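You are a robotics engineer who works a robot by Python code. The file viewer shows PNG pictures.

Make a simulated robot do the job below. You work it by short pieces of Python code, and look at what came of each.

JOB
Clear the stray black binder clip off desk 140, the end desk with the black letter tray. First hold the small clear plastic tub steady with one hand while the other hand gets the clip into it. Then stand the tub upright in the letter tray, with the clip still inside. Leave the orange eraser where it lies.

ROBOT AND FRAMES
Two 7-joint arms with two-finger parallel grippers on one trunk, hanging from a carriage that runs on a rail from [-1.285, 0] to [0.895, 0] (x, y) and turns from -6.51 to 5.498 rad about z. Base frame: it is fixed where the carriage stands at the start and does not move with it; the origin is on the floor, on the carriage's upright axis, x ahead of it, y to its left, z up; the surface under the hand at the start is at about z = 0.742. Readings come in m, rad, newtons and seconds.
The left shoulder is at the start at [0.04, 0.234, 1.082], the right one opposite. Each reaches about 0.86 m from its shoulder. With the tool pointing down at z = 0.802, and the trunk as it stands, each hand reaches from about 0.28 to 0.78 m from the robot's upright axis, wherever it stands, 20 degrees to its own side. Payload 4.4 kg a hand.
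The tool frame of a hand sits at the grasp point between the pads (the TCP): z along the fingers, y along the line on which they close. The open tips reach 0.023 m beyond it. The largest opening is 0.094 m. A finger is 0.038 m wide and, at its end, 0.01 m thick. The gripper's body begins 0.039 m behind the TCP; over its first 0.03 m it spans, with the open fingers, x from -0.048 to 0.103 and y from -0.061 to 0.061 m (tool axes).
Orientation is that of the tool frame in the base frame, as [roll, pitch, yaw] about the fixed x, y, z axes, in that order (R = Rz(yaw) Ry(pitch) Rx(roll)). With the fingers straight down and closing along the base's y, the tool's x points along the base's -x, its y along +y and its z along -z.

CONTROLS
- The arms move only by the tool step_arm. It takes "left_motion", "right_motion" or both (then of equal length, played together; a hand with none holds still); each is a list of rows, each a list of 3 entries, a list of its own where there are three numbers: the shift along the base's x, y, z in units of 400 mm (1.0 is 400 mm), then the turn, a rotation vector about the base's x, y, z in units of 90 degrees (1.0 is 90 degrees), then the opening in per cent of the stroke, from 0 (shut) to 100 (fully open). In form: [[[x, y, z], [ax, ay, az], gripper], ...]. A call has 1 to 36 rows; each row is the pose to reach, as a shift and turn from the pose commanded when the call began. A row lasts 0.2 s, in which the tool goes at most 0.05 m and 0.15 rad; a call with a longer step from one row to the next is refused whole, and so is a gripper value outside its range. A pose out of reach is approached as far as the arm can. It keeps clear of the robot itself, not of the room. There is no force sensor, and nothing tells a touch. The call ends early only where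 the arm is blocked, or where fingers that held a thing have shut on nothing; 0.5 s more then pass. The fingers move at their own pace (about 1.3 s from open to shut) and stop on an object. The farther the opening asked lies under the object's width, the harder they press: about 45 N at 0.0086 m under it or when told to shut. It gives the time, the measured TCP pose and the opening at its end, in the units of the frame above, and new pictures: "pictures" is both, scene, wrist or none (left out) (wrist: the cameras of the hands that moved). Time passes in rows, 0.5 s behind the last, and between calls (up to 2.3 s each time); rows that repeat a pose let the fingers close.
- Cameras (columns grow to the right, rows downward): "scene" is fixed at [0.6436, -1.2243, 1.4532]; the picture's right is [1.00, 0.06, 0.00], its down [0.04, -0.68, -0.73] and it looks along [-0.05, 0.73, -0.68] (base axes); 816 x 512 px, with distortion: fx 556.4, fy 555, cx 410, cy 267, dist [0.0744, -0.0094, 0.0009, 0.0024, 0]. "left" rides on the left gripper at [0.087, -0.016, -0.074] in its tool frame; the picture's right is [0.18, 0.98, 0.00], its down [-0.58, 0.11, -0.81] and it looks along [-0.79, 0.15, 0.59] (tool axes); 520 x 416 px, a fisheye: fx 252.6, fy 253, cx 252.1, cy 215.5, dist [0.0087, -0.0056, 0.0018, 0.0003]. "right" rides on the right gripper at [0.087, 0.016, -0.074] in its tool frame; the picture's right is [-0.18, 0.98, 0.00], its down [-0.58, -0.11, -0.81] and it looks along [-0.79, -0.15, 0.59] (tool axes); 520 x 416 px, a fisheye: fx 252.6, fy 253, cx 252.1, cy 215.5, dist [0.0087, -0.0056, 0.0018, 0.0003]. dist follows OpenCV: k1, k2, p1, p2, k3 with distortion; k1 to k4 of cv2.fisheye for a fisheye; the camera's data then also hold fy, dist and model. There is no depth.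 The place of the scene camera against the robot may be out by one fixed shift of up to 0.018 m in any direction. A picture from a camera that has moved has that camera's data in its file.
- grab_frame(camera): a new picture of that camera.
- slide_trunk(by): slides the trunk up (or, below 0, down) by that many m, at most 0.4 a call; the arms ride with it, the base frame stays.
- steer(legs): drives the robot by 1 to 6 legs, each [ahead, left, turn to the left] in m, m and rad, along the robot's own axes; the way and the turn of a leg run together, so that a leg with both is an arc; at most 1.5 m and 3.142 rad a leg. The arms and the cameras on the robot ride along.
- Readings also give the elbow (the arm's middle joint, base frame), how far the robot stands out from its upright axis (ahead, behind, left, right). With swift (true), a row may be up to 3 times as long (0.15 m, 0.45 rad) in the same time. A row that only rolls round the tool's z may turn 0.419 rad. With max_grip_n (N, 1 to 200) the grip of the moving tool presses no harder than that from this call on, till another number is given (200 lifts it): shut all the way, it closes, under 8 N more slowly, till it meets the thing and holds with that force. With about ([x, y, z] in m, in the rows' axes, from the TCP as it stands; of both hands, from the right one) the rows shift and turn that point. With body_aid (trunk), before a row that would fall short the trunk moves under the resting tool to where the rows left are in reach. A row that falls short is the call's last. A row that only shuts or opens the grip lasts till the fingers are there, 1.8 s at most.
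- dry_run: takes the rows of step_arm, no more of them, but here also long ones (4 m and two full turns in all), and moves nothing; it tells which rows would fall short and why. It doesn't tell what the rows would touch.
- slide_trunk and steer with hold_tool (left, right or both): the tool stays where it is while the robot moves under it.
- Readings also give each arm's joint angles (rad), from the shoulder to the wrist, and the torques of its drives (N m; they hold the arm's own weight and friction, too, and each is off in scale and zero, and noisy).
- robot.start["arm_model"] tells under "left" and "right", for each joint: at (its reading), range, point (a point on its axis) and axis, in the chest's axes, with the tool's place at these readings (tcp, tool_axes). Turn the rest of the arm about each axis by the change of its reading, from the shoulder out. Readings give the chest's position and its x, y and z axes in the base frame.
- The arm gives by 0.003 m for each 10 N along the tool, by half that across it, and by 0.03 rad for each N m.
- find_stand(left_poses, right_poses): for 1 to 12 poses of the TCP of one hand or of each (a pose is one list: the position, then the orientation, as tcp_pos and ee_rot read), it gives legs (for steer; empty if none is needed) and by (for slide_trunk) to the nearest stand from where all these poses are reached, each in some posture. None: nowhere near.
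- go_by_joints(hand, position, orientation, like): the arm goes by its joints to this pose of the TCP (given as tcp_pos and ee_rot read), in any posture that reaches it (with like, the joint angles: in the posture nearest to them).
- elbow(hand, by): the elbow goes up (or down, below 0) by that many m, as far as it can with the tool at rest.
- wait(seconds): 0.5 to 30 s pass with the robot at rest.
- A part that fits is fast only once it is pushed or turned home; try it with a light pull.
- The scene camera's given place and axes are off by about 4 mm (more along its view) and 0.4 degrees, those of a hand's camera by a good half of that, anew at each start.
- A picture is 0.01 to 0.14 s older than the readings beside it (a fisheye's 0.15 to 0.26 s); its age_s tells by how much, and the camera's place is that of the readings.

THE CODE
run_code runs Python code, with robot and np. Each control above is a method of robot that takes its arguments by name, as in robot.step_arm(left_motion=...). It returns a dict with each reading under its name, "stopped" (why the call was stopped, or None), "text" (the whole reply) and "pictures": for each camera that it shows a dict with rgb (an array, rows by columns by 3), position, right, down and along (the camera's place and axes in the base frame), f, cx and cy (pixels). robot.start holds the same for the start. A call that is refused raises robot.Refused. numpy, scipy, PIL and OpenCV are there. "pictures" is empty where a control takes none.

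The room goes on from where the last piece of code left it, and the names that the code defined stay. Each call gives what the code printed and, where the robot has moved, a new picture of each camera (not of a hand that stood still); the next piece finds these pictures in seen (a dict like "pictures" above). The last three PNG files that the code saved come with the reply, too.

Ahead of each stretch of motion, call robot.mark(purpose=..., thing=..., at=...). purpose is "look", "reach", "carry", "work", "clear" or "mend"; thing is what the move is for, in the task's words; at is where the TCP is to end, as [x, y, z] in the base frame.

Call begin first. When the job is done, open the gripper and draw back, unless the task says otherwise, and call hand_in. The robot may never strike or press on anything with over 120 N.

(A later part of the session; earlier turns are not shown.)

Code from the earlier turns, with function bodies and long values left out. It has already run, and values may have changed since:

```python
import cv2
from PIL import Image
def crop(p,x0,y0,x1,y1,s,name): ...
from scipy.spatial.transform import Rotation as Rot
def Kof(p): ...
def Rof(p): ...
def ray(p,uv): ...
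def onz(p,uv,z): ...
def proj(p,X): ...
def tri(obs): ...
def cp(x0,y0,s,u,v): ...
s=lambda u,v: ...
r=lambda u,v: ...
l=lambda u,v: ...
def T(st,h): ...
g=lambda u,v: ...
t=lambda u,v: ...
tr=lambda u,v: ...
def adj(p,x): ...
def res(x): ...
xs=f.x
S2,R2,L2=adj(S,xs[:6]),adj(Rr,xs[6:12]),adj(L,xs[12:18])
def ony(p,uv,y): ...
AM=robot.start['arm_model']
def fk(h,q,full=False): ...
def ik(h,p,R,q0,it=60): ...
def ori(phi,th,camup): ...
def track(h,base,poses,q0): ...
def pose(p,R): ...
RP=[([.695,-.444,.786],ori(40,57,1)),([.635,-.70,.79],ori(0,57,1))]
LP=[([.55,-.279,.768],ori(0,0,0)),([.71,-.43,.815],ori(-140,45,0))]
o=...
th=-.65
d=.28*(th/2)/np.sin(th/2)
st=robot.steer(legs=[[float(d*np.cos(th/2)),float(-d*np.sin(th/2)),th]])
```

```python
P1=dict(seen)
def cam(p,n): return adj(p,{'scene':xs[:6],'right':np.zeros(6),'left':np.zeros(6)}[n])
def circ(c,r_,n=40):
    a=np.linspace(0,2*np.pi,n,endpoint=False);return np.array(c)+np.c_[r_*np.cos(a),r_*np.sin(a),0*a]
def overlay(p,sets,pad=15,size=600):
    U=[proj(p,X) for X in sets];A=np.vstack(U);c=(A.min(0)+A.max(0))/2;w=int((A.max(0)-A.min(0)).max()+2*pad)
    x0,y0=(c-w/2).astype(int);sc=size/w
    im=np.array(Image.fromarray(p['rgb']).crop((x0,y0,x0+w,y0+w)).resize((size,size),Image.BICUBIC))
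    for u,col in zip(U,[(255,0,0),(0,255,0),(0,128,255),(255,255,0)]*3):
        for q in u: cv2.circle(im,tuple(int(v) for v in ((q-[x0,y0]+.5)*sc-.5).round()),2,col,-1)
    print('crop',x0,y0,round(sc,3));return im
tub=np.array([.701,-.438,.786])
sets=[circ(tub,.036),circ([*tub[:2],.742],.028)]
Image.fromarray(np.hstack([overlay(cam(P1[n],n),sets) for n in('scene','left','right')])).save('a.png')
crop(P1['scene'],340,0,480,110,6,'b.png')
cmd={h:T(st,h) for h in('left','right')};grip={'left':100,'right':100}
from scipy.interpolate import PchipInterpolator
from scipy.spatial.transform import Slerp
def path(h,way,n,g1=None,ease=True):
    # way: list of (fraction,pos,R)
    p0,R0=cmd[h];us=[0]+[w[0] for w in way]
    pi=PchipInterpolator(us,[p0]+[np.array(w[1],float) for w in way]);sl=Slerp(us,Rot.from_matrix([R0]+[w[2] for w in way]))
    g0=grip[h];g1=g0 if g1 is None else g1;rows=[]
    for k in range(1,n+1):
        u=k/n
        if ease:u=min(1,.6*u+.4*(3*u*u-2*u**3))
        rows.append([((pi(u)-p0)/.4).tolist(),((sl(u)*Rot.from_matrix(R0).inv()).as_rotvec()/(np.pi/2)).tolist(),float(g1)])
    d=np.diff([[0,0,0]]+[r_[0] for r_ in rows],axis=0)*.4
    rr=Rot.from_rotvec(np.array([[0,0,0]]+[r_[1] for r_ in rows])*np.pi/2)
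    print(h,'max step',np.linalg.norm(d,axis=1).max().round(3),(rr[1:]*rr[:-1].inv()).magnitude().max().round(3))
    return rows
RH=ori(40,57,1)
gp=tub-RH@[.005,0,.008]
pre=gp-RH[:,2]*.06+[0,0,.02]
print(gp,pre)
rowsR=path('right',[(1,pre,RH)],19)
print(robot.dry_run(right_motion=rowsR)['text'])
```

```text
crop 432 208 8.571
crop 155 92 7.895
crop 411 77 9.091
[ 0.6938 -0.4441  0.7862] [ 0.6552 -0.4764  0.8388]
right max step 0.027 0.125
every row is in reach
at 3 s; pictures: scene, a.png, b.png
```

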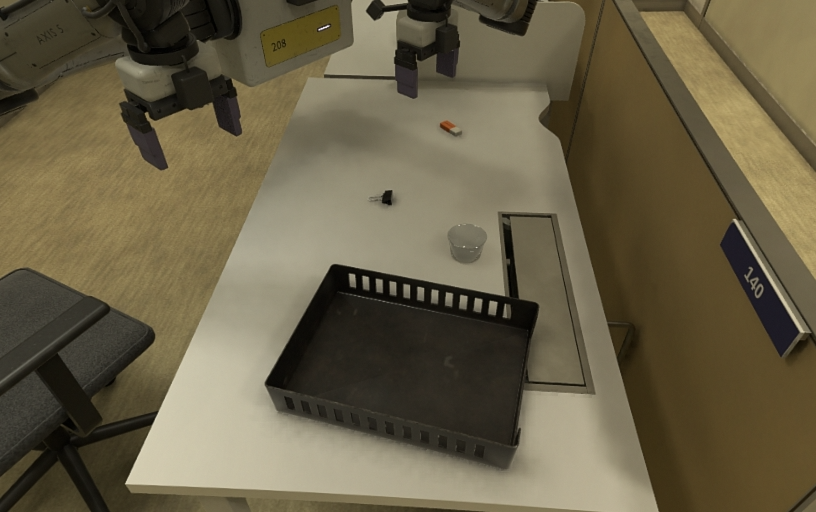

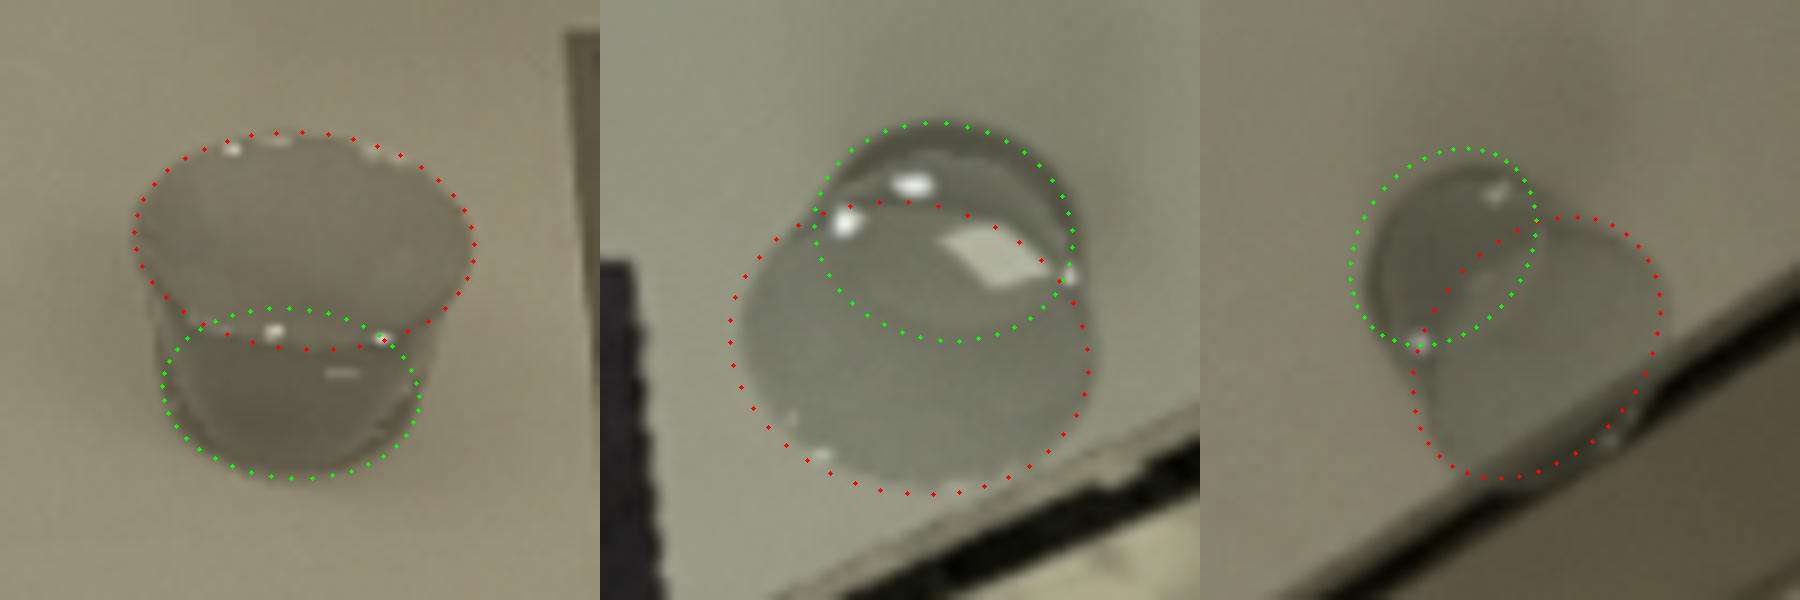

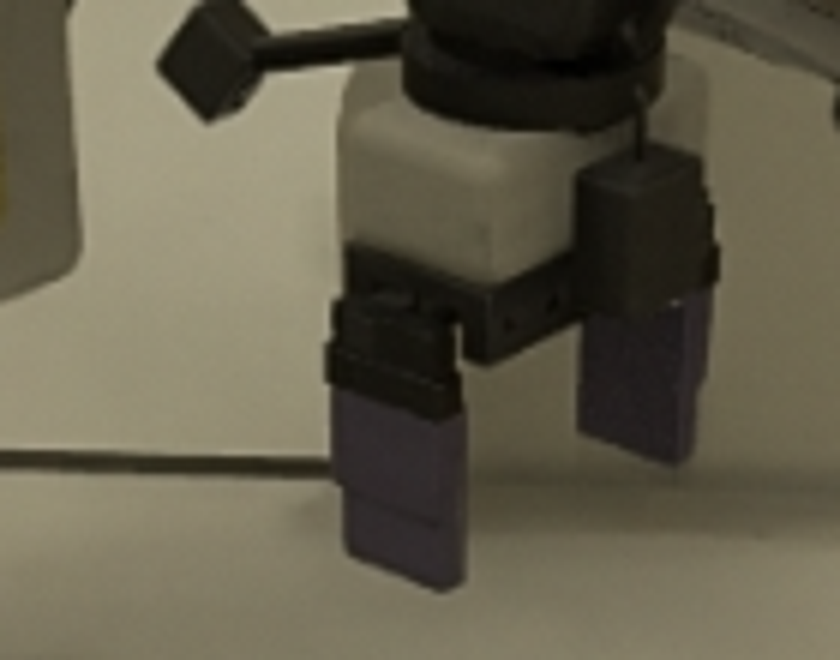

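```python
RC=ori(0,0,0);preL=np.array([.549,-.279,.835])
rowsL=path('left',[(1,preL,RC)],19,60)
o=robot.dry_run(left_motion=rowsL,right_motion=rowsR);print(o['text'])
if 'every row is in reach' in o['text']:
    robot.mark(purpose='reach',thing='small clear plastic tub',at=pre.tolist())
    st=robot.step_arm(left_motion=rowsL,right_motion=rowsR);print(st['text'])
    cmd['left']=(preL,RC);cmd['right']=(pre,RH);grip['left']=60
```

```text
left max step 0.013 0.041
every row is in reach
t: 7.0
left_tcp_pos: [0.5491, -0.2807, 0.835]
left_ee_rot: [3.136, 0.002, 3.138]
left_gripper_width: 0.0561
left_joint angles: [1.347, 0.169, -1.585, 1.901, 1.349, -1.597, 2.379]
left_joint torques: [18.49, -1.46, 10.29, 1.71, -0.15, 0.24, -0.11]
left_elbow: [0.7637, -0.0358, 0.9977]
right_tcp_pos: [0.655, -0.4761, 0.8395]
right_ee_rot: [-3.138, -0.989, 0.698]
right_gripper_width: 0.0938
right_joint angles: [1.199, 0.803, -1.443, 1.562, 2.124, -0.702, 2.112]
right_joint torques: [18.26, 2.73, 7.51, 2.32, 0.45, 0.58, 0.02]
right_elbow: [0.2276, -0.5666, 0.9832]
left joints allow a turn about the tool's z of: [5.411, -0.698]
right joints allow a turn about the tool's z of: [1.396, -5.236]
trunk travel left (down, up): [-0.219, 0.551]
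robot x, y, heading: [0.2807, 0.001, -0.653]
stands out: [0.649, 0.094, 0.325, 0.557]
chest position: [0.2821, -0.0004, 1.081]
chest axes: [[0.7936, -0.6084, 0.0001], [0.6084, 0.7936, 0.0001], [-0.0001, -0.0001, 1.0]]
at 7 s; pictures: scene, right, left
```

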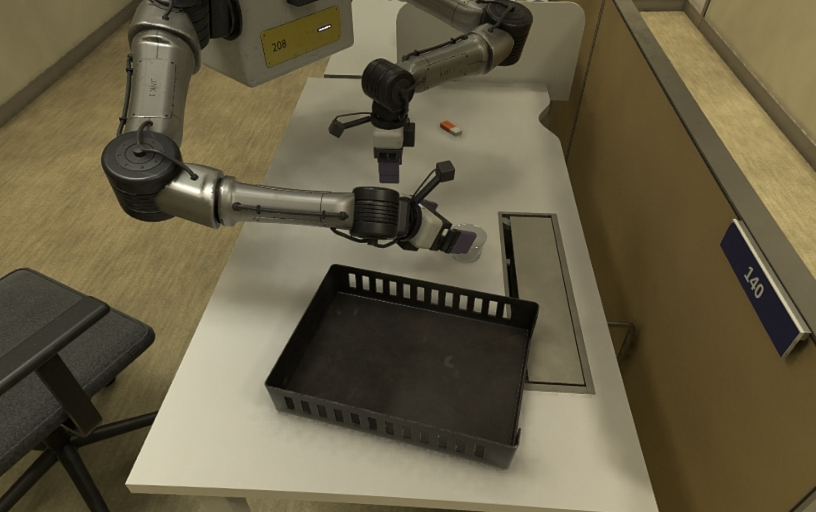

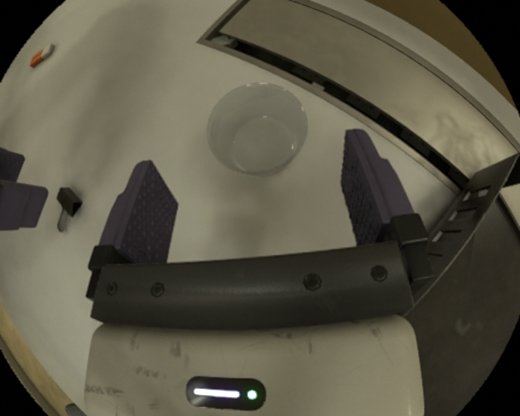

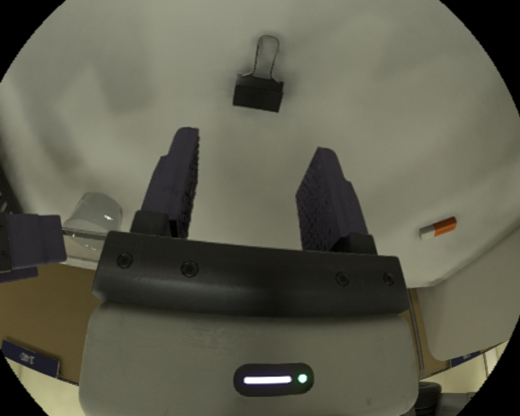

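```python
P2={n:robot.grab_frame(camera=n)['pictures'][n] for n in('scene','left','right')}
clipm=np.array([[.548,-.295,.757],[.548,-.263,.757],[.532,-.295,.744],[.532,-.263,.744],[.498,-.2785,.743],[.548,-.295,.742]])
Image.fromarray(np.hstack([overlay(P2['right'],sets),overlay(P2['left'],[clipm]),overlay(P2['right'],[clipm])])).save('a.png')
crop(P2['scene'],300,50,520,280,4,'b.png')
def fingers(h,p,R,w):
    return np.array([p+R@[x,sy*w/2,z] for sy in(-1,1) for x,z in [(.019,.023),(0,.023),(-.019,.023),(.019,0),(0,0),(-.019,0)]])
Image.fromarray(np.hstack([overlay(P2[h],[fingers(h,*T(st,h),st[h+'_gripper_width'])],30,800) for h in('left','right')])).save('c.png')
```

```text
crop 193 64 4.651
crop 201 21 5.556
crop 35 171 8.219
crop 160 81 4.167
crop 114 40 2.899
at 7 s; pictures: a.png, b.png, c.png
```

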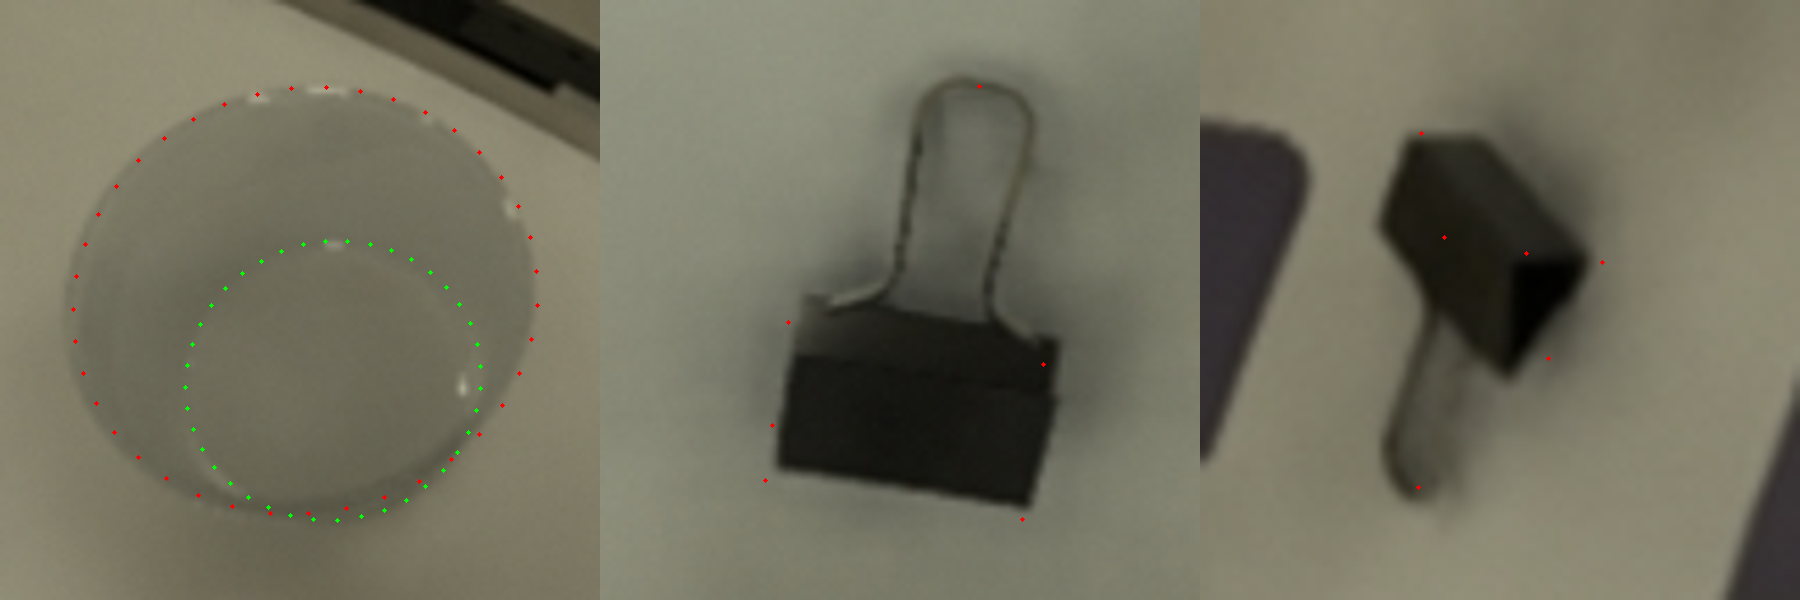

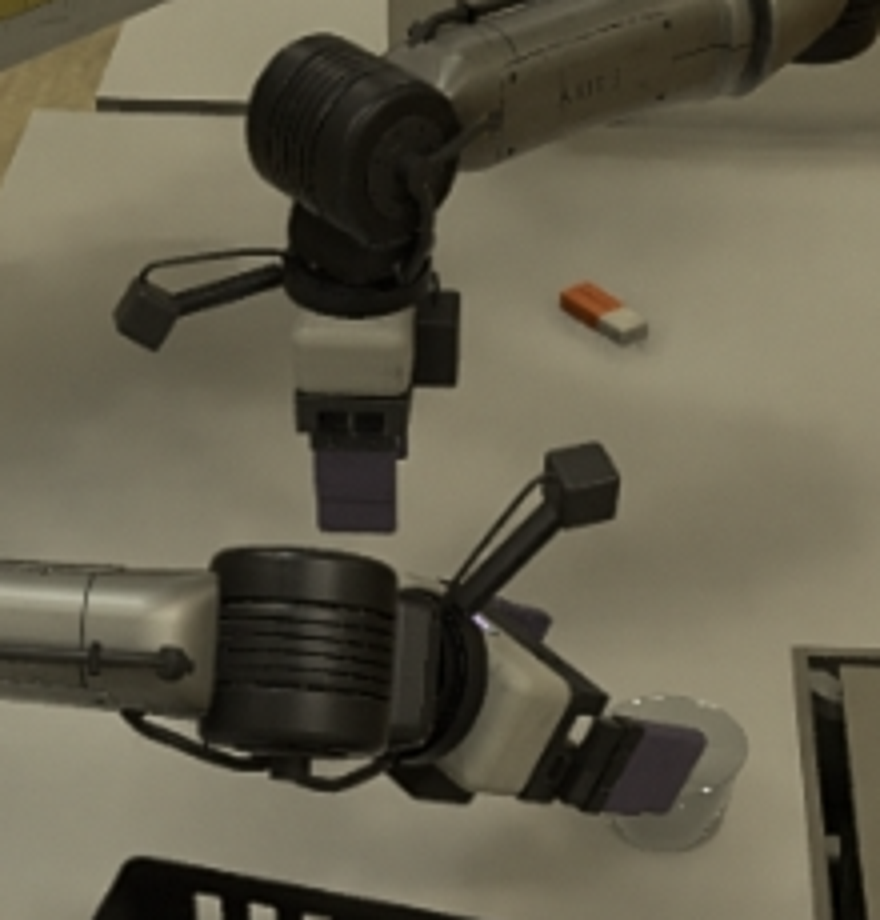

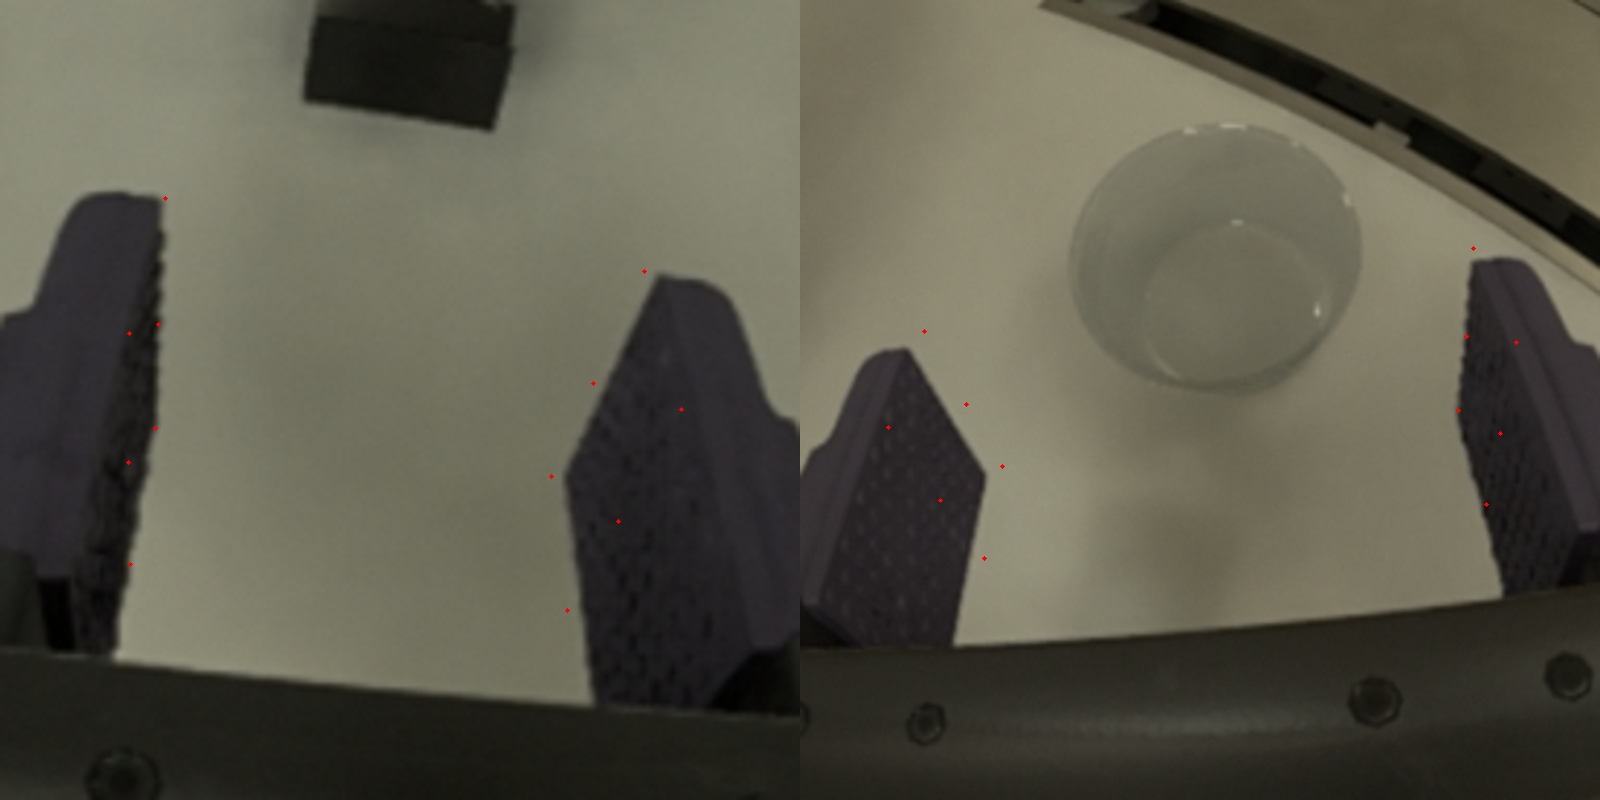

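```python
gp=tub-RH@[.005,-.0005,.008]
rows=path('right',[(1,gp,RH)],6)
rows.append([rows[-1][0],rows[-1][1],0])
robot.mark(purpose='reach',thing='small clear plastic tub',at=gp.tolist())
st=robot.step_arm(right_motion=rows,max_grip_n=8);print(st['text'])
cmd['right']=(gp,RH);grip['right']=0
l2=lambda u,v:cp(201,21,5.556,u-600,v); r2=lambda u,v:cp(35,171,8.219,u-1200,v)
print(tri([(P2['left'],l2(777,467)),(P2['right'],r2(1512,262))]),tri([(P2['left'],l2(1030,508)),(P2['right'],r2(1408,138))]))
print(tri([(P2['left'],l2(804,296)),(P2['right'],r2(1507,378))]),tri([(P2['left'],l2(1060,338)),(P2['right'],r2(1378,228))]))
print(tri([(P2['left'],l2(978,80)),(P2['right'],r2(1402,492))]))
```

```text
right max step 0.014 0.0
t: 10.7
left_tcp_pos: [0.5492, -0.2808, 0.8353]
left_ee_rot: [3.138, 0.002, 3.138]
left_gripper_width: 0.0561
left_joint angles: [1.347, 0.169, -1.585, 1.901, 1.349, -1.597, 2.377]
left_joint torques: [18.44, -1.45, 10.26, 1.5, -0.14, 0.21, -0.09]
left_elbow: [0.7645, -0.0347, 0.9972]
right_tcp_pos: [0.694, -0.4441, 0.7861]
right_ee_rot: [3.138, -0.989, 0.702]
right_gripper_width: 0.0684
right_joint angles: [1.145, 0.661, -1.482, 1.445, 2.105, -0.623, 2.07]
right_joint torques: [18.45, 2.26, 7.0, 2.79, 0.47, 0.49, 0.05]
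right_elbow: [0.2756, -0.5472, 0.9527]
right joints allow a turn about the tool's z of: [1.396, -5.061]
trunk travel left (down, up): [-0.219, 0.551]
robot x, y, heading: [0.2807, 0.001, -0.653]
stands out: [0.648, 0.094, 0.325, 0.514]
chest position: [0.2819, -0.0005, 1.0813]
chest axes: [[0.7936, -0.6084, 0.0], [0.6084, 0.7936, 0.0], [0.0, 0.0, 1.0]]
(array([ 0.5457, -0.2937,  0.7575]), [array([0.1, 0.1]), array([0. , 0.1])]) (array([ 0.5461, -0.2622,  0.7578]), [array([0.4, 0.5]), array([0.2, 0.3])])
(array([ 0.5268, -0.2934,  0.7483]), [array([0.4, 0.6]), array([0.1, 0.4])]) (array([ 0.5275, -0.2609,  0.7522]), [array([2.8, 4.5]), array([1. , 2.8])])
(array([ 0.497 , -0.2788,  0.7458]), [array([0.3, 0.4]), array([0.1, 0.3])])
at 11 s; pictures: scene, right
```

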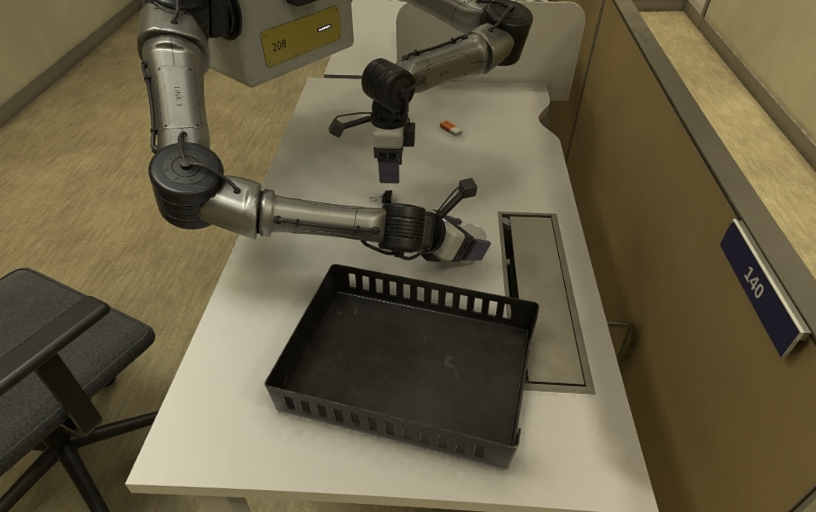

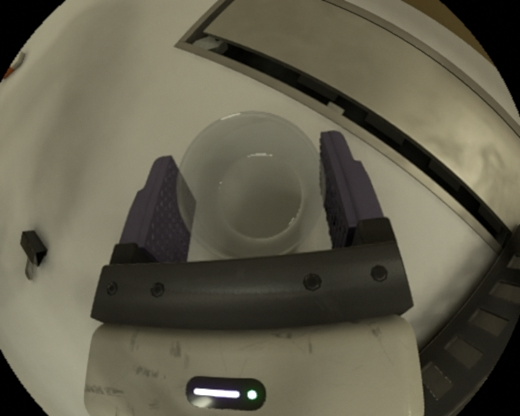

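```python
P3=dict(seen)
gL=np.array([.546,-.277,.7692])
rows=path('left',[(1,gL,RC)],5)
rows.append([rows[-1][0],rows[-1][1],0])
robot.mark(purpose='reach',thing='black binder clip',at=gL.tolist())
st=robot.step_arm(left_motion=rows,max_grip_n=15);print(st['text'])
cmd['left']=(gL,RC);grip['left']=0;stG=st
Image.fromarray(overlay(P3['right'],sets,25,800)).save('a.png')
```

```text
left max step 0.016 0.0
t: 14.3
left_tcp_pos: [0.5464, -0.279, 0.7697]
left_ee_rot: [3.136, 0.002, 3.138]
left_gripper_width: 0.0313
left_joint angles: [1.255, 0.162, -1.677, 1.841, 1.23, -1.511, 2.354]
left_joint torques: [18.18, -1.78, 9.9, 2.22, -0.14, 0.19, -0.11]
left_elbow: [0.7547, -0.0308, 0.9617]
right_tcp_pos: [0.694, -0.4442, 0.7861]
right_ee_rot: [3.138, -0.989, 0.704]
right_gripper_width: 0.0683
right_joint angles: [1.141, 0.66, -1.482, 1.443, 2.105, -0.623, 2.066]
right_joint torques: [18.5, 1.94, 7.12, 2.27, 0.48, 0.42, 0.07]
right_elbow: [0.2719, -0.549, 0.952]
left joints allow a turn about the tool's z of: [5.411, -0.873]
trunk travel left (down, up): [-0.219, 0.551]
robot x, y, heading: [0.2807, 0.001, -0.653]
stands out: [0.648, 0.094, 0.324, 0.513]
chest position: [0.281, 0.0006, 1.0818]
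chest axes: [[0.7936, -0.6084, 0.0], [0.6084, 0.7936, 0.0], [0.0, 0.0, 1.0]]
crop 155 84 4.0
at 14 s; pictures: scene, left, a.png
```

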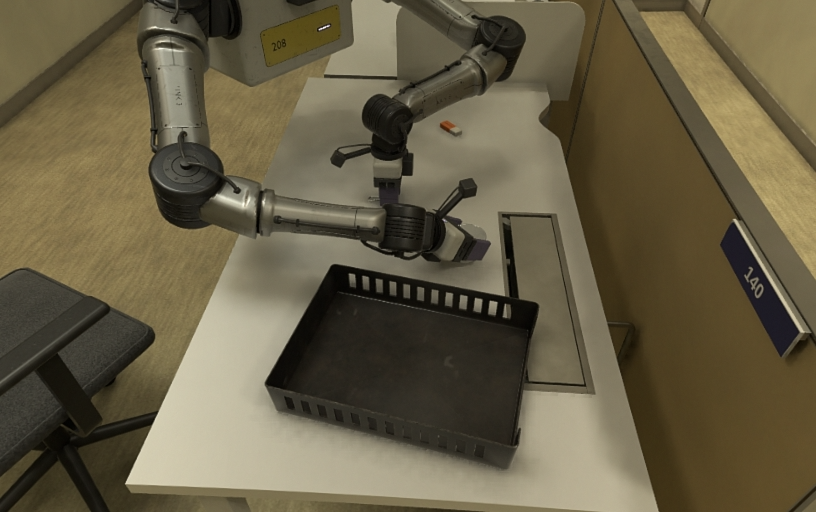

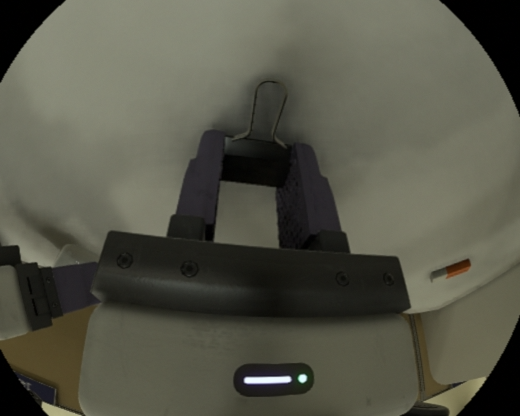

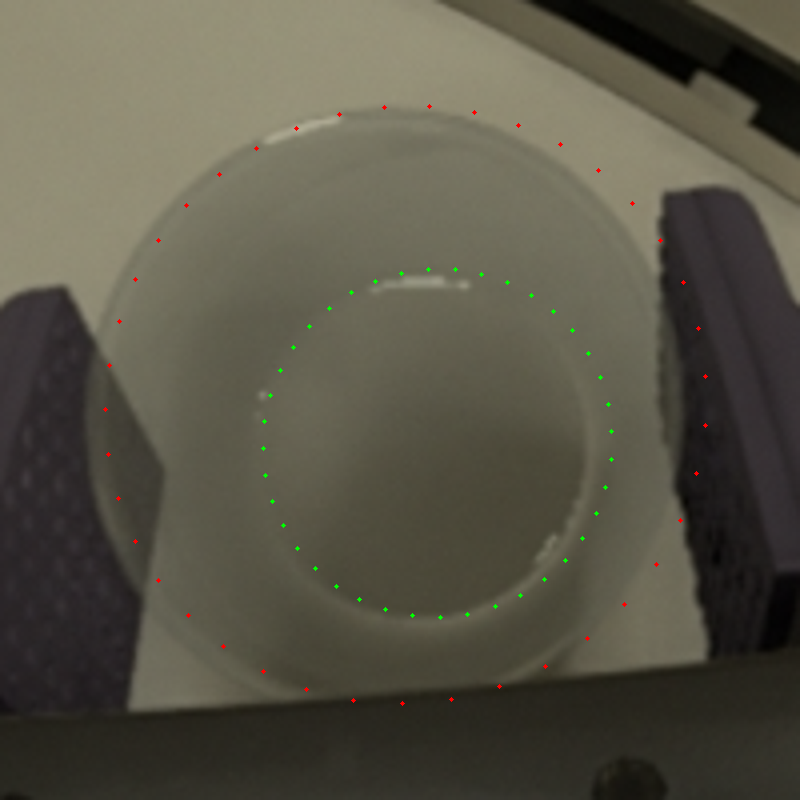

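```python
from scipy.spatial import cKDTree
def box(x,y,z,d=.003):
    ax=[np.linspace(a,b,max(2,int(abs(b-a)/d)+1)) for a,b in(x,y,z)]
    G=np.stack(np.meshgrid(*ax,indexing='ij'),-1);m=np.ones(G.shape[:3],bool);m[1:-1,1:-1,1:-1]=False;return G[m]
def sph(c,r_,n=500):
    v=np.random.default_rng(0).normal(size=(n,3));return np.array(c)+r_*v/np.linalg.norm(v,axis=1)[:,None]
def hand(h,w):
    sy=1 if h=='right' else -1;o=[]
    for k in(-1,1):
        o+=[box((-.019,.019),(k*w/2,k*(w/2+.010)),(.005,.023)),box((-.02,.02),(k*w/2,k*(w/2+.014)),(-.042,.005))]
    o+=[box((-.026,.026),(-.056,.056),(-.062,-.039)),box((-.03,.03),(-.056,.056),(-.1,-.062),.005),box((-.05,-.028),(-.02,.02),(-.086,-.047)),
        sph((.097,sy*.018,-.082),.021),sph((0,0,-.162),.052),sph((0,0,-.115),.038),box((.03,.09),(0,sy*.02),(-.11,-.082),.005)]
    return np.vstack(o)
def W(X,p,R):return X@R.T+p
def poses(h,rows):
    p0,R0=cmd[h];return [(p0+np.array(r_[0])*.4,Rot.from_rotvec(np.array(r_[1])*np.pi/2).as_matrix()@R0) for r_ in rows]
pR,RRm=T(st,'right');tub=pR+RRm@[.005,0,.008];print(tub)
tR=cKDTree(W(hand('right',.069),pR,RRm))
tT=cKDTree(np.vstack([circ([*tub[:2],z],.027+(z-.742)/.044*.006,90) for z in np.linspace(.742,.786,20)]+[circ(tub,.036,90)]))
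RD=ori(-140,45,0);hD=np.array([np.cos(np.radians(-140)),np.sin(np.radians(-140)),0])
drop=np.array([*tub[:2],.816])-.006*hD
preD=drop-.014*hD+[0,0,.04]
clipT=np.vstack([box((-.003,.019),(-.016,.016),(.012,.027)),box((.019,.049),(-.007,.007),(.021,.026))])
R1=Slerp([0,1],Rot.from_matrix([RC,RD]))
rowsL=path('left',[(.16,gL+[.012,.003,.06],R1(.08).as_matrix()),(.72,[.735,-.35,.875],R1(.85).as_matrix()),(1,preD,RD)],28)
for p,R in poses('left',rowsL)[::2]+[(preD,RD),(drop,RD)]:
    H=W(hand('left',.032),p,R);C=W(clipT,p,R)
    print(p.round(3),'hands',tR.query(H)[0].min().round(3),'hand-tub',tT.query(H)[0].min().round(3),'clip-tub',tT.query(C)[0].min().round(3),'clip-R',tR.query(C)[0].min().round(3),'zmin',H[:,2].min().round(3),C[:,2].min().round(3),'xmax',H[:,0].max().round(3))
H=W(hand('left',.041),drop,RD);print('open',tR.query(H)[0].min(),tT.query(H)[0].min())
print(robot.dry_run(left_motion=rowsL)['text'])
```

```text
[ 0.7012 -0.4381  0.7859]
left max step 0.02 0.147
[ 0.547 -0.276  0.78 ] hands 0.107 hand-tub 0.136 clip-tub 0.176 clip-R 0.158 zmin 0.756 0.752 xmax 0.598
[ 0.55  -0.274  0.804] hands 0.111 hand-tub 0.146 clip-tub 0.173 clip-R 0.155 zmin 0.78 0.776 xmax 0.601
[ 0.556 -0.274  0.825] hands 0.113 hand-tub 0.152 clip-tub 0.17 clip-R 0.151 zmin 0.8 0.797 xmax 0.608
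[ 0.567 -0.275  0.837] hands 0.118 hand-tub 0.147 clip-tub 0.164 clip-R 0.143 zmin 0.809 0.807 xmax 0.62
[ 0.591 -0.28   0.847] hands 0.109 hand-tub 0.136 clip-tub 0.149 clip-R 0.127 zmin 0.817 0.813 xmax 0.646
[ 0.624 -0.289  0.856] hands 0.092 hand-tub 0.12 clip-tub 0.129 clip-R 0.107 zmin 0.824 0.818 xmax 0.689
[ 0.662 -0.302  0.864] hands 0.082 hand-tub 0.102 clip-tub 0.107 clip-R 0.092 zmin 0.83 0.822 xmax 0.735
[ 0.697 -0.316  0.87 ] hands 0.081 hand-tub 0.091 clip-tub 0.092 clip-R 0.082 zmin 0.835 0.823 xmax 0.78
[ 0.724 -0.332  0.874] hands 0.084 hand-tub 0.088 clip-tub 0.084 clip-R 0.081 zmin 0.839 0.824 xmax 0.823
[ 0.735 -0.348  0.875] hands 0.083 hand-tub 0.081 clip-tub 0.078 clip-R 0.079 zmin 0.842 0.823 xmax 0.851
[ 0.735 -0.364  0.874] hands 0.07 hand-tub 0.07 clip-tub 0.067 clip-R 0.07 zmin 0.841 0.821 xmax 0.858
[ 0.733 -0.383  0.87 ] hands 0.056 hand-tub 0.058 clip-tub 0.053 clip-R 0.058 zmin 0.838 0.817 xmax 0.862
[ 0.728 -0.401  0.864] hands 0.045 hand-tub 0.049 clip-tub 0.036 clip-R 0.046 zmin 0.834 0.811 xmax 0.862
[ 0.721 -0.418  0.859] hands 0.032 hand-tub 0.043 clip-tub 0.021 clip-R 0.034 zmin 0.828 0.806 xmax 0.858
[ 0.717 -0.425  0.856] hands 0.023 hand-tub 0.04 clip-tub 0.017 clip-R 0.028 zmin 0.825 0.803 xmax 0.856
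[ 0.706 -0.434  0.816] hands 0.007 hand-tub 0.007 clip-tub 0.004 clip-R 0.018 zmin 0.785 0.763 xmax 0.845
open 0.003989838343787544 0.0023551888196835483
every row is in reach
at 14 s; pictures: scene
```

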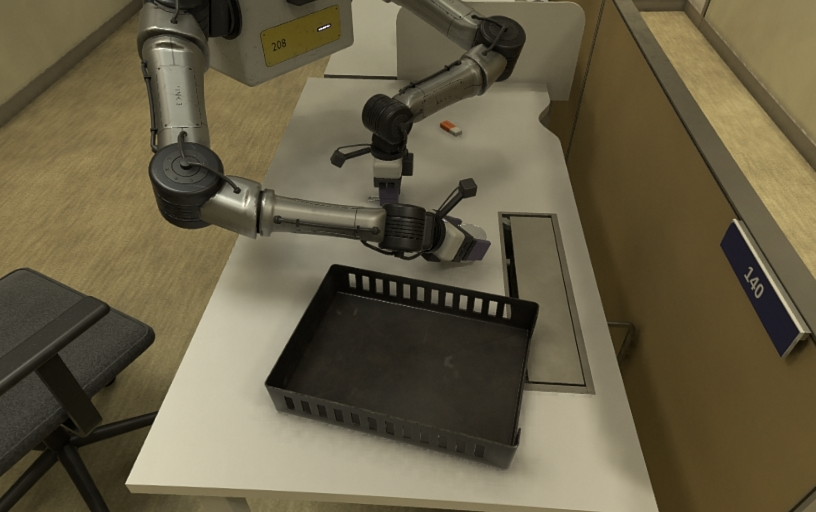

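```python
robot.mark(purpose='carry',thing='black binder clip',at=drop.tolist())
st=robot.step_arm(left_motion=rowsL);print(st['text'])
cmd['left']=(preD,RD)
P4={n:robot.grab_frame(camera=n)['pictures'][n] for n in('scene','left','right')}
sets=[circ(tub,.0355),circ([*tub[:2],.742],.028)]
key=np.array([[.0005,-.016,.012],[.0005,.016,.012],[.019,-.016,.0215],[.019,.016,.0215],[.049,0,.024],[-.002,-.016,.027],[-.002,.016,.027]])
Image.fromarray(np.hstack([overlay(P4[n],sets+[W(key,*T(st,'left')),fingers('left',*T(st,'left'),.0313)],35,800) for n in('left','right')])).save('a.png')
```

```text
t: 20.3
left_tcp_pos: [0.7167, -0.4264, 0.8591]
left_ee_rot: [3.141, 0.791, 0.698]
left_gripper_width: 0.0313
left_joint angles: [1.271, 0.178, -1.339, 1.093, 1.895, -1.133, -1.059]
left_joint torques: [24.17, -0.85, 9.46, 2.5, 0.34, 0.64, -0.06]
left_elbow: [0.7633, -0.0239, 0.9793]
right_tcp_pos: [0.6939, -0.4443, 0.7861]
right_ee_rot: [3.138, -0.989, 0.704]
right_gripper_width: 0.0683
right_joint angles: [1.143, 0.661, -1.482, 1.443, 2.105, -0.623, 2.068]
right_joint torques: [18.27, 1.68, 7.12, 2.47, 0.47, 0.42, 0.05]
right_elbow: [0.2738, -0.5467, 0.9512]
left joints allow a turn about the tool's z of: [1.92, -4.363]
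trunk travel left (down, up): [-0.219, 0.551]
robot x, y, heading: [0.2807, 0.001, -0.653]
stands out: [0.69, 0.094, 0.349, 0.514]
chest position: [0.2799, -0.0001, 1.0816]
chest axes: [[0.7936, -0.6084, 0.0], [0.6084, 0.7936, -0.0002], [0.0001, 0.0002, 1.0]]
crop 105 -56 2.516
crop 56 -16 2.589
at 20 s; pictures: scene, left, a.png
```

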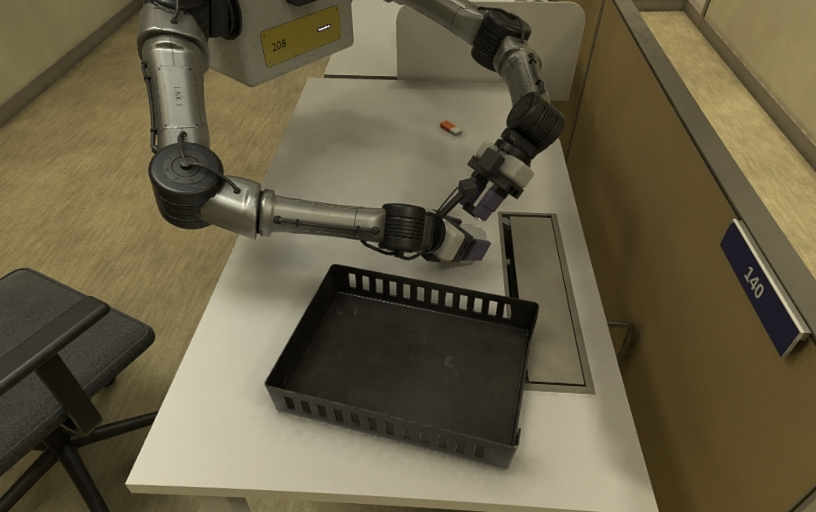

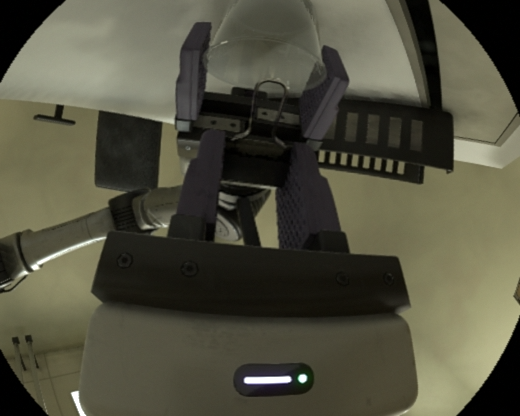

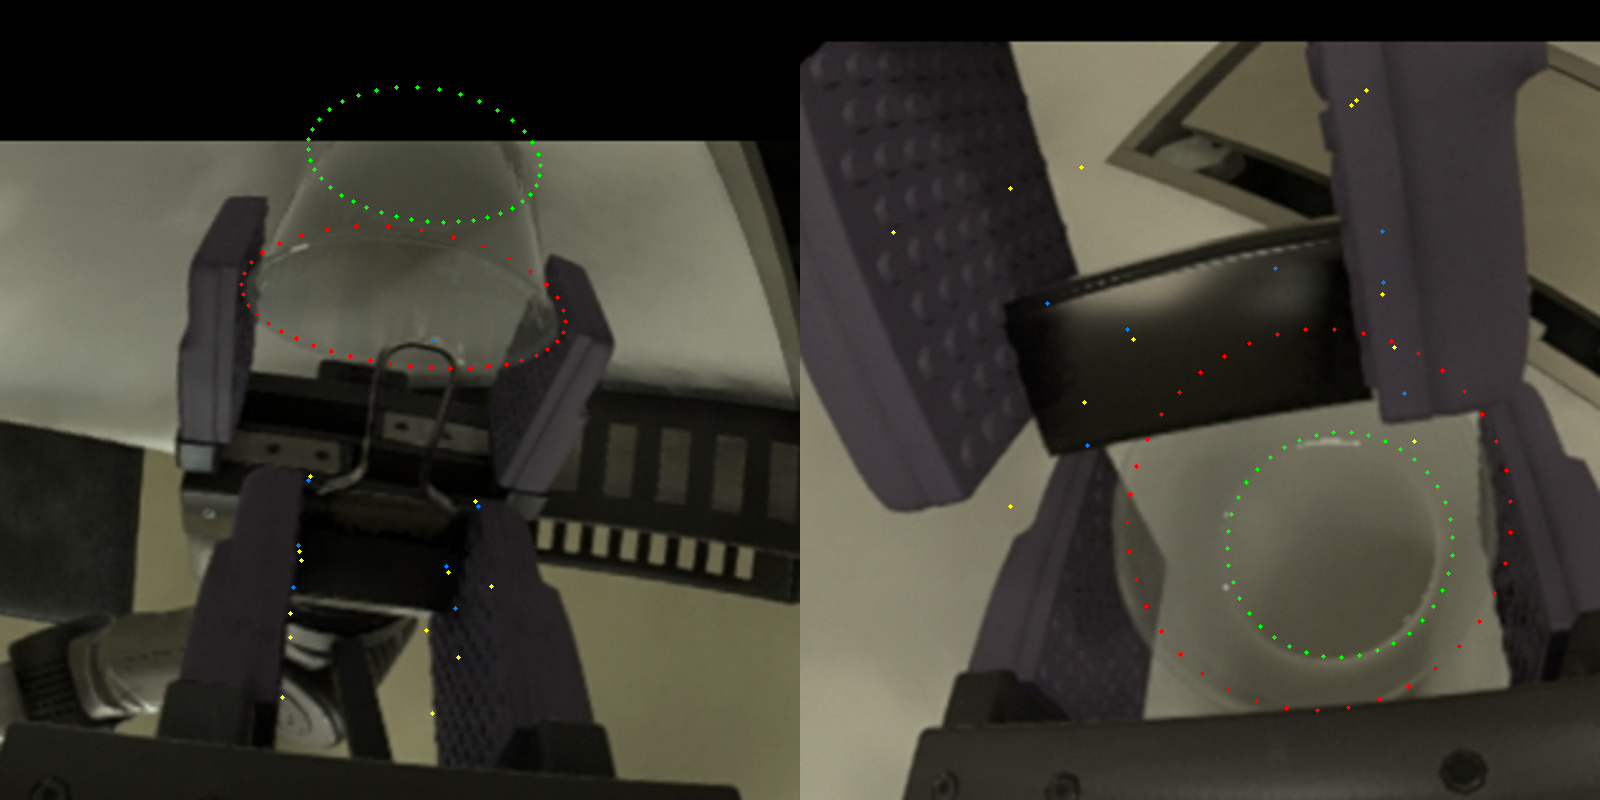

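```python
dropc=drop+[-.0003,.0006,-.001]
rows=path('left',[(.5,dropc-.003*hD+[0,0,.021],RD),(1,dropc,RD)],5)
robot.mark(purpose='carry',thing='black binder clip',at=dropc.tolist())
st=robot.step_arm(left_motion=rows);print(st['text'])
cmd['left']=(dropc,RD)
P5={n:robot.grab_frame(camera=n)['pictures'][n] for n in('scene','left','right')}
Image.fromarray(np.hstack([overlay(P5[n],sets+[W(key,*T(st,'left'))],45,800) for n in('left','right')])).save('a.png')
```

```text
left max step 0.01 0.0
t: 21.7
left_tcp_pos: [0.7069, -0.4349, 0.816]
left_ee_rot: [3.14, 0.791, 0.699]
left_gripper_width: 0.0313
left_joint angles: [1.223, 0.134, -1.37, 1.026, 1.892, -1.084, -1.117]
left_joint torques: [23.02, -2.19, 8.99, 2.35, 0.35, 0.6, -0.15]
left_elbow: [0.7471, -0.0381, 0.9578]
right_tcp_pos: [0.694, -0.4441, 0.7861]
right_ee_rot: [3.136, -0.989, 0.704]
right_gripper_width: 0.0683
right_joint angles: [1.143, 0.66, -1.482, 1.443, 2.105, -0.623, 2.066]
right_joint torques: [18.28, 2.01, 7.02, 2.86, 0.47, 0.47, 0.11]
right_elbow: [0.2714, -0.5472, 0.9529]
left joints allow a turn about the tool's z of: [1.92, -4.363]
trunk travel left (down, up): [-0.219, 0.551]
robot x, y, heading: [0.2807, 0.001, -0.653]
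stands out: [0.686, 0.094, 0.333, 0.513]
chest position: [0.2802, -0.0001, 1.0815]
chest axes: [[0.7936, -0.6084, 0.0], [0.6084, 0.7936, 0.0], [0.0, 0.0, 1.0]]
crop 132 -23 3.213
crop 137 65 3.361
at 22 s; pictures: scene, left, a.png
```

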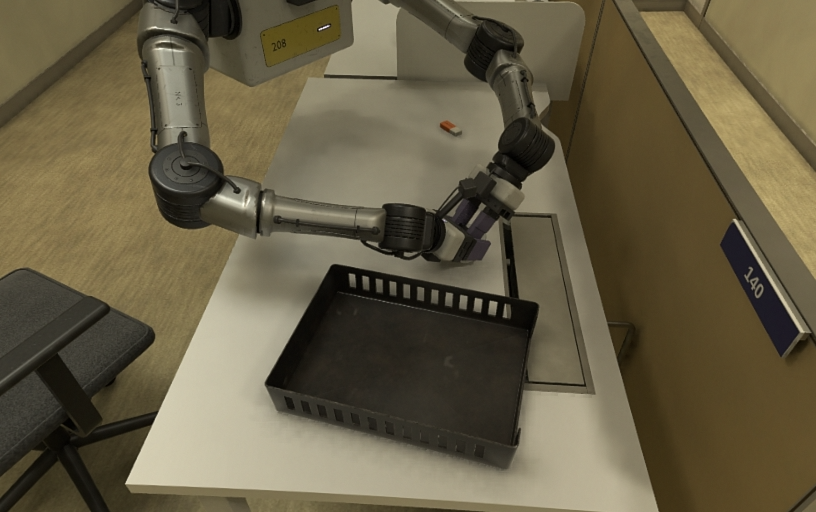

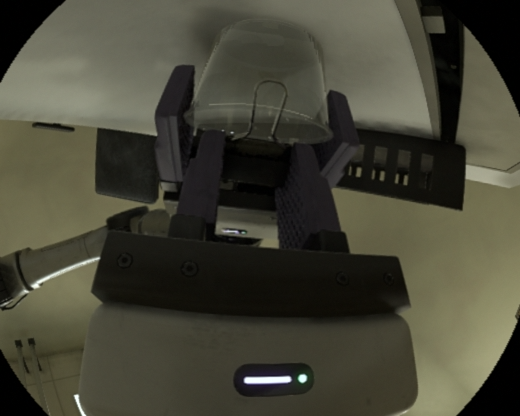

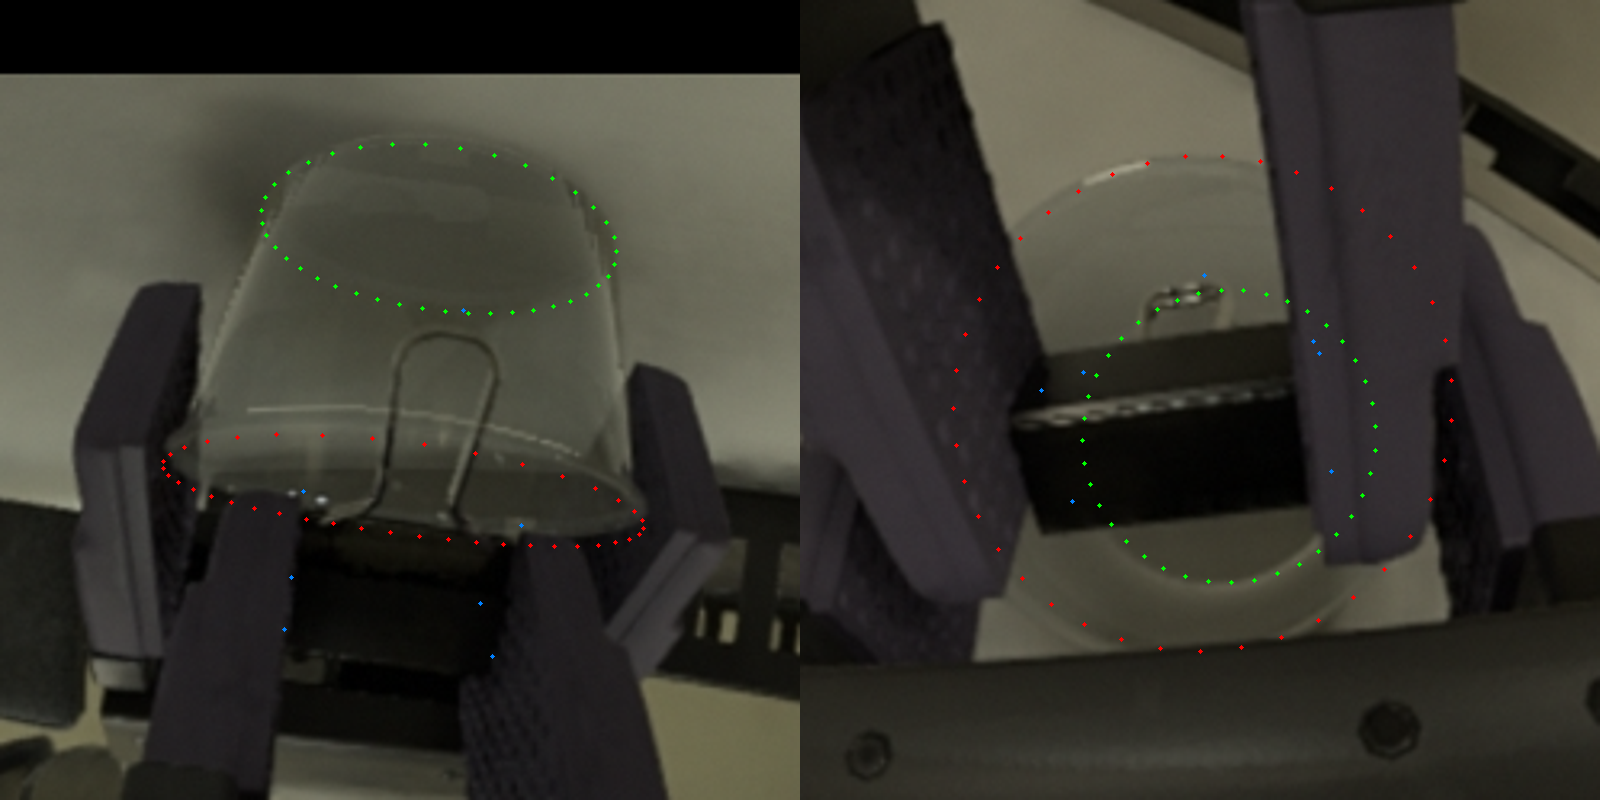

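```python
outL=np.array([.73,-.32,.935])
rows=[[[0,0,0],[0,0,0],43]]+path('left',[(.35,dropc-.025*hD+[0,0,.05],RD),(1,outL,RD)],9,43)
print([tR.query(W(hand('left',.041),p,R))[0].min().round(3) for p,R in poses('left',rows)])
o=robot.dry_run(left_motion=rows);print(o['text'])
if 'every row is in reach' in o['text']:
    robot.mark(purpose='clear',thing='black binder clip',at=outL.tolist())
    st=robot.step_arm(left_motion=rows);print(st['text'])
    cmd['left']=(outL,RD);grip['left']=43
    P6={n:robot.grab_frame(camera=n)['pictures'][n] for n in('scene','right')}
    crop(P6['right'],140,85,380,285,4,'a.png')
```

```text
left max step 0.024 0.0
[np.float64(0.003), np.float64(0.002), np.float64(0.017), np.float64(0.032), np.float64(0.029), np.float64(0.028), np.float64(0.037), np.float64(0.054), np.float64(0.074), np.float64(0.091)]
every row is in reach
t: 24.4
left_tcp_pos: [0.7306, -0.3189, 0.9366]
left_ee_rot: [3.138, 0.786, 0.693]
left_gripper_width: 0.0404
left_joint angles: [1.342, 0.501, -1.311, 1.545, 1.943, -1.161, -0.871]
left_joint torques: [22.28, -0.15, 11.03, 1.1, 0.44, 0.57, -0.16]
left_elbow: [0.8141, 0.0766, 1.0089]
right_tcp_pos: [0.6941, -0.444, 0.7861]
right_ee_rot: [3.136, -0.989, 0.704]
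right_gripper_width: 0.0683
right_joint angles: [1.145, 0.661, -1.482, 1.445, 2.105, -0.623, 2.07]
right_joint torques: [18.08, 1.61, 7.2, 2.15, 0.53, 0.45, 0.04]
right_elbow: [0.2719, -0.5454, 0.9538]
left joints allow a turn about the tool's z of: [2.094, -4.363]
trunk travel left (down, up): [-0.219, 0.551]
robot x, y, heading: [0.2807, 0.001, -0.653]
stands out: [0.648, 0.094, 0.465, 0.513]
chest position: [0.2802, 0.0007, 1.0804]
chest axes: [[0.7936, -0.6084, 0.0], [0.6084, 0.7936, 0.0001], [-0.0001, -0.0001, 1.0]]
at 24 s; pictures: scene, left, a.png
```

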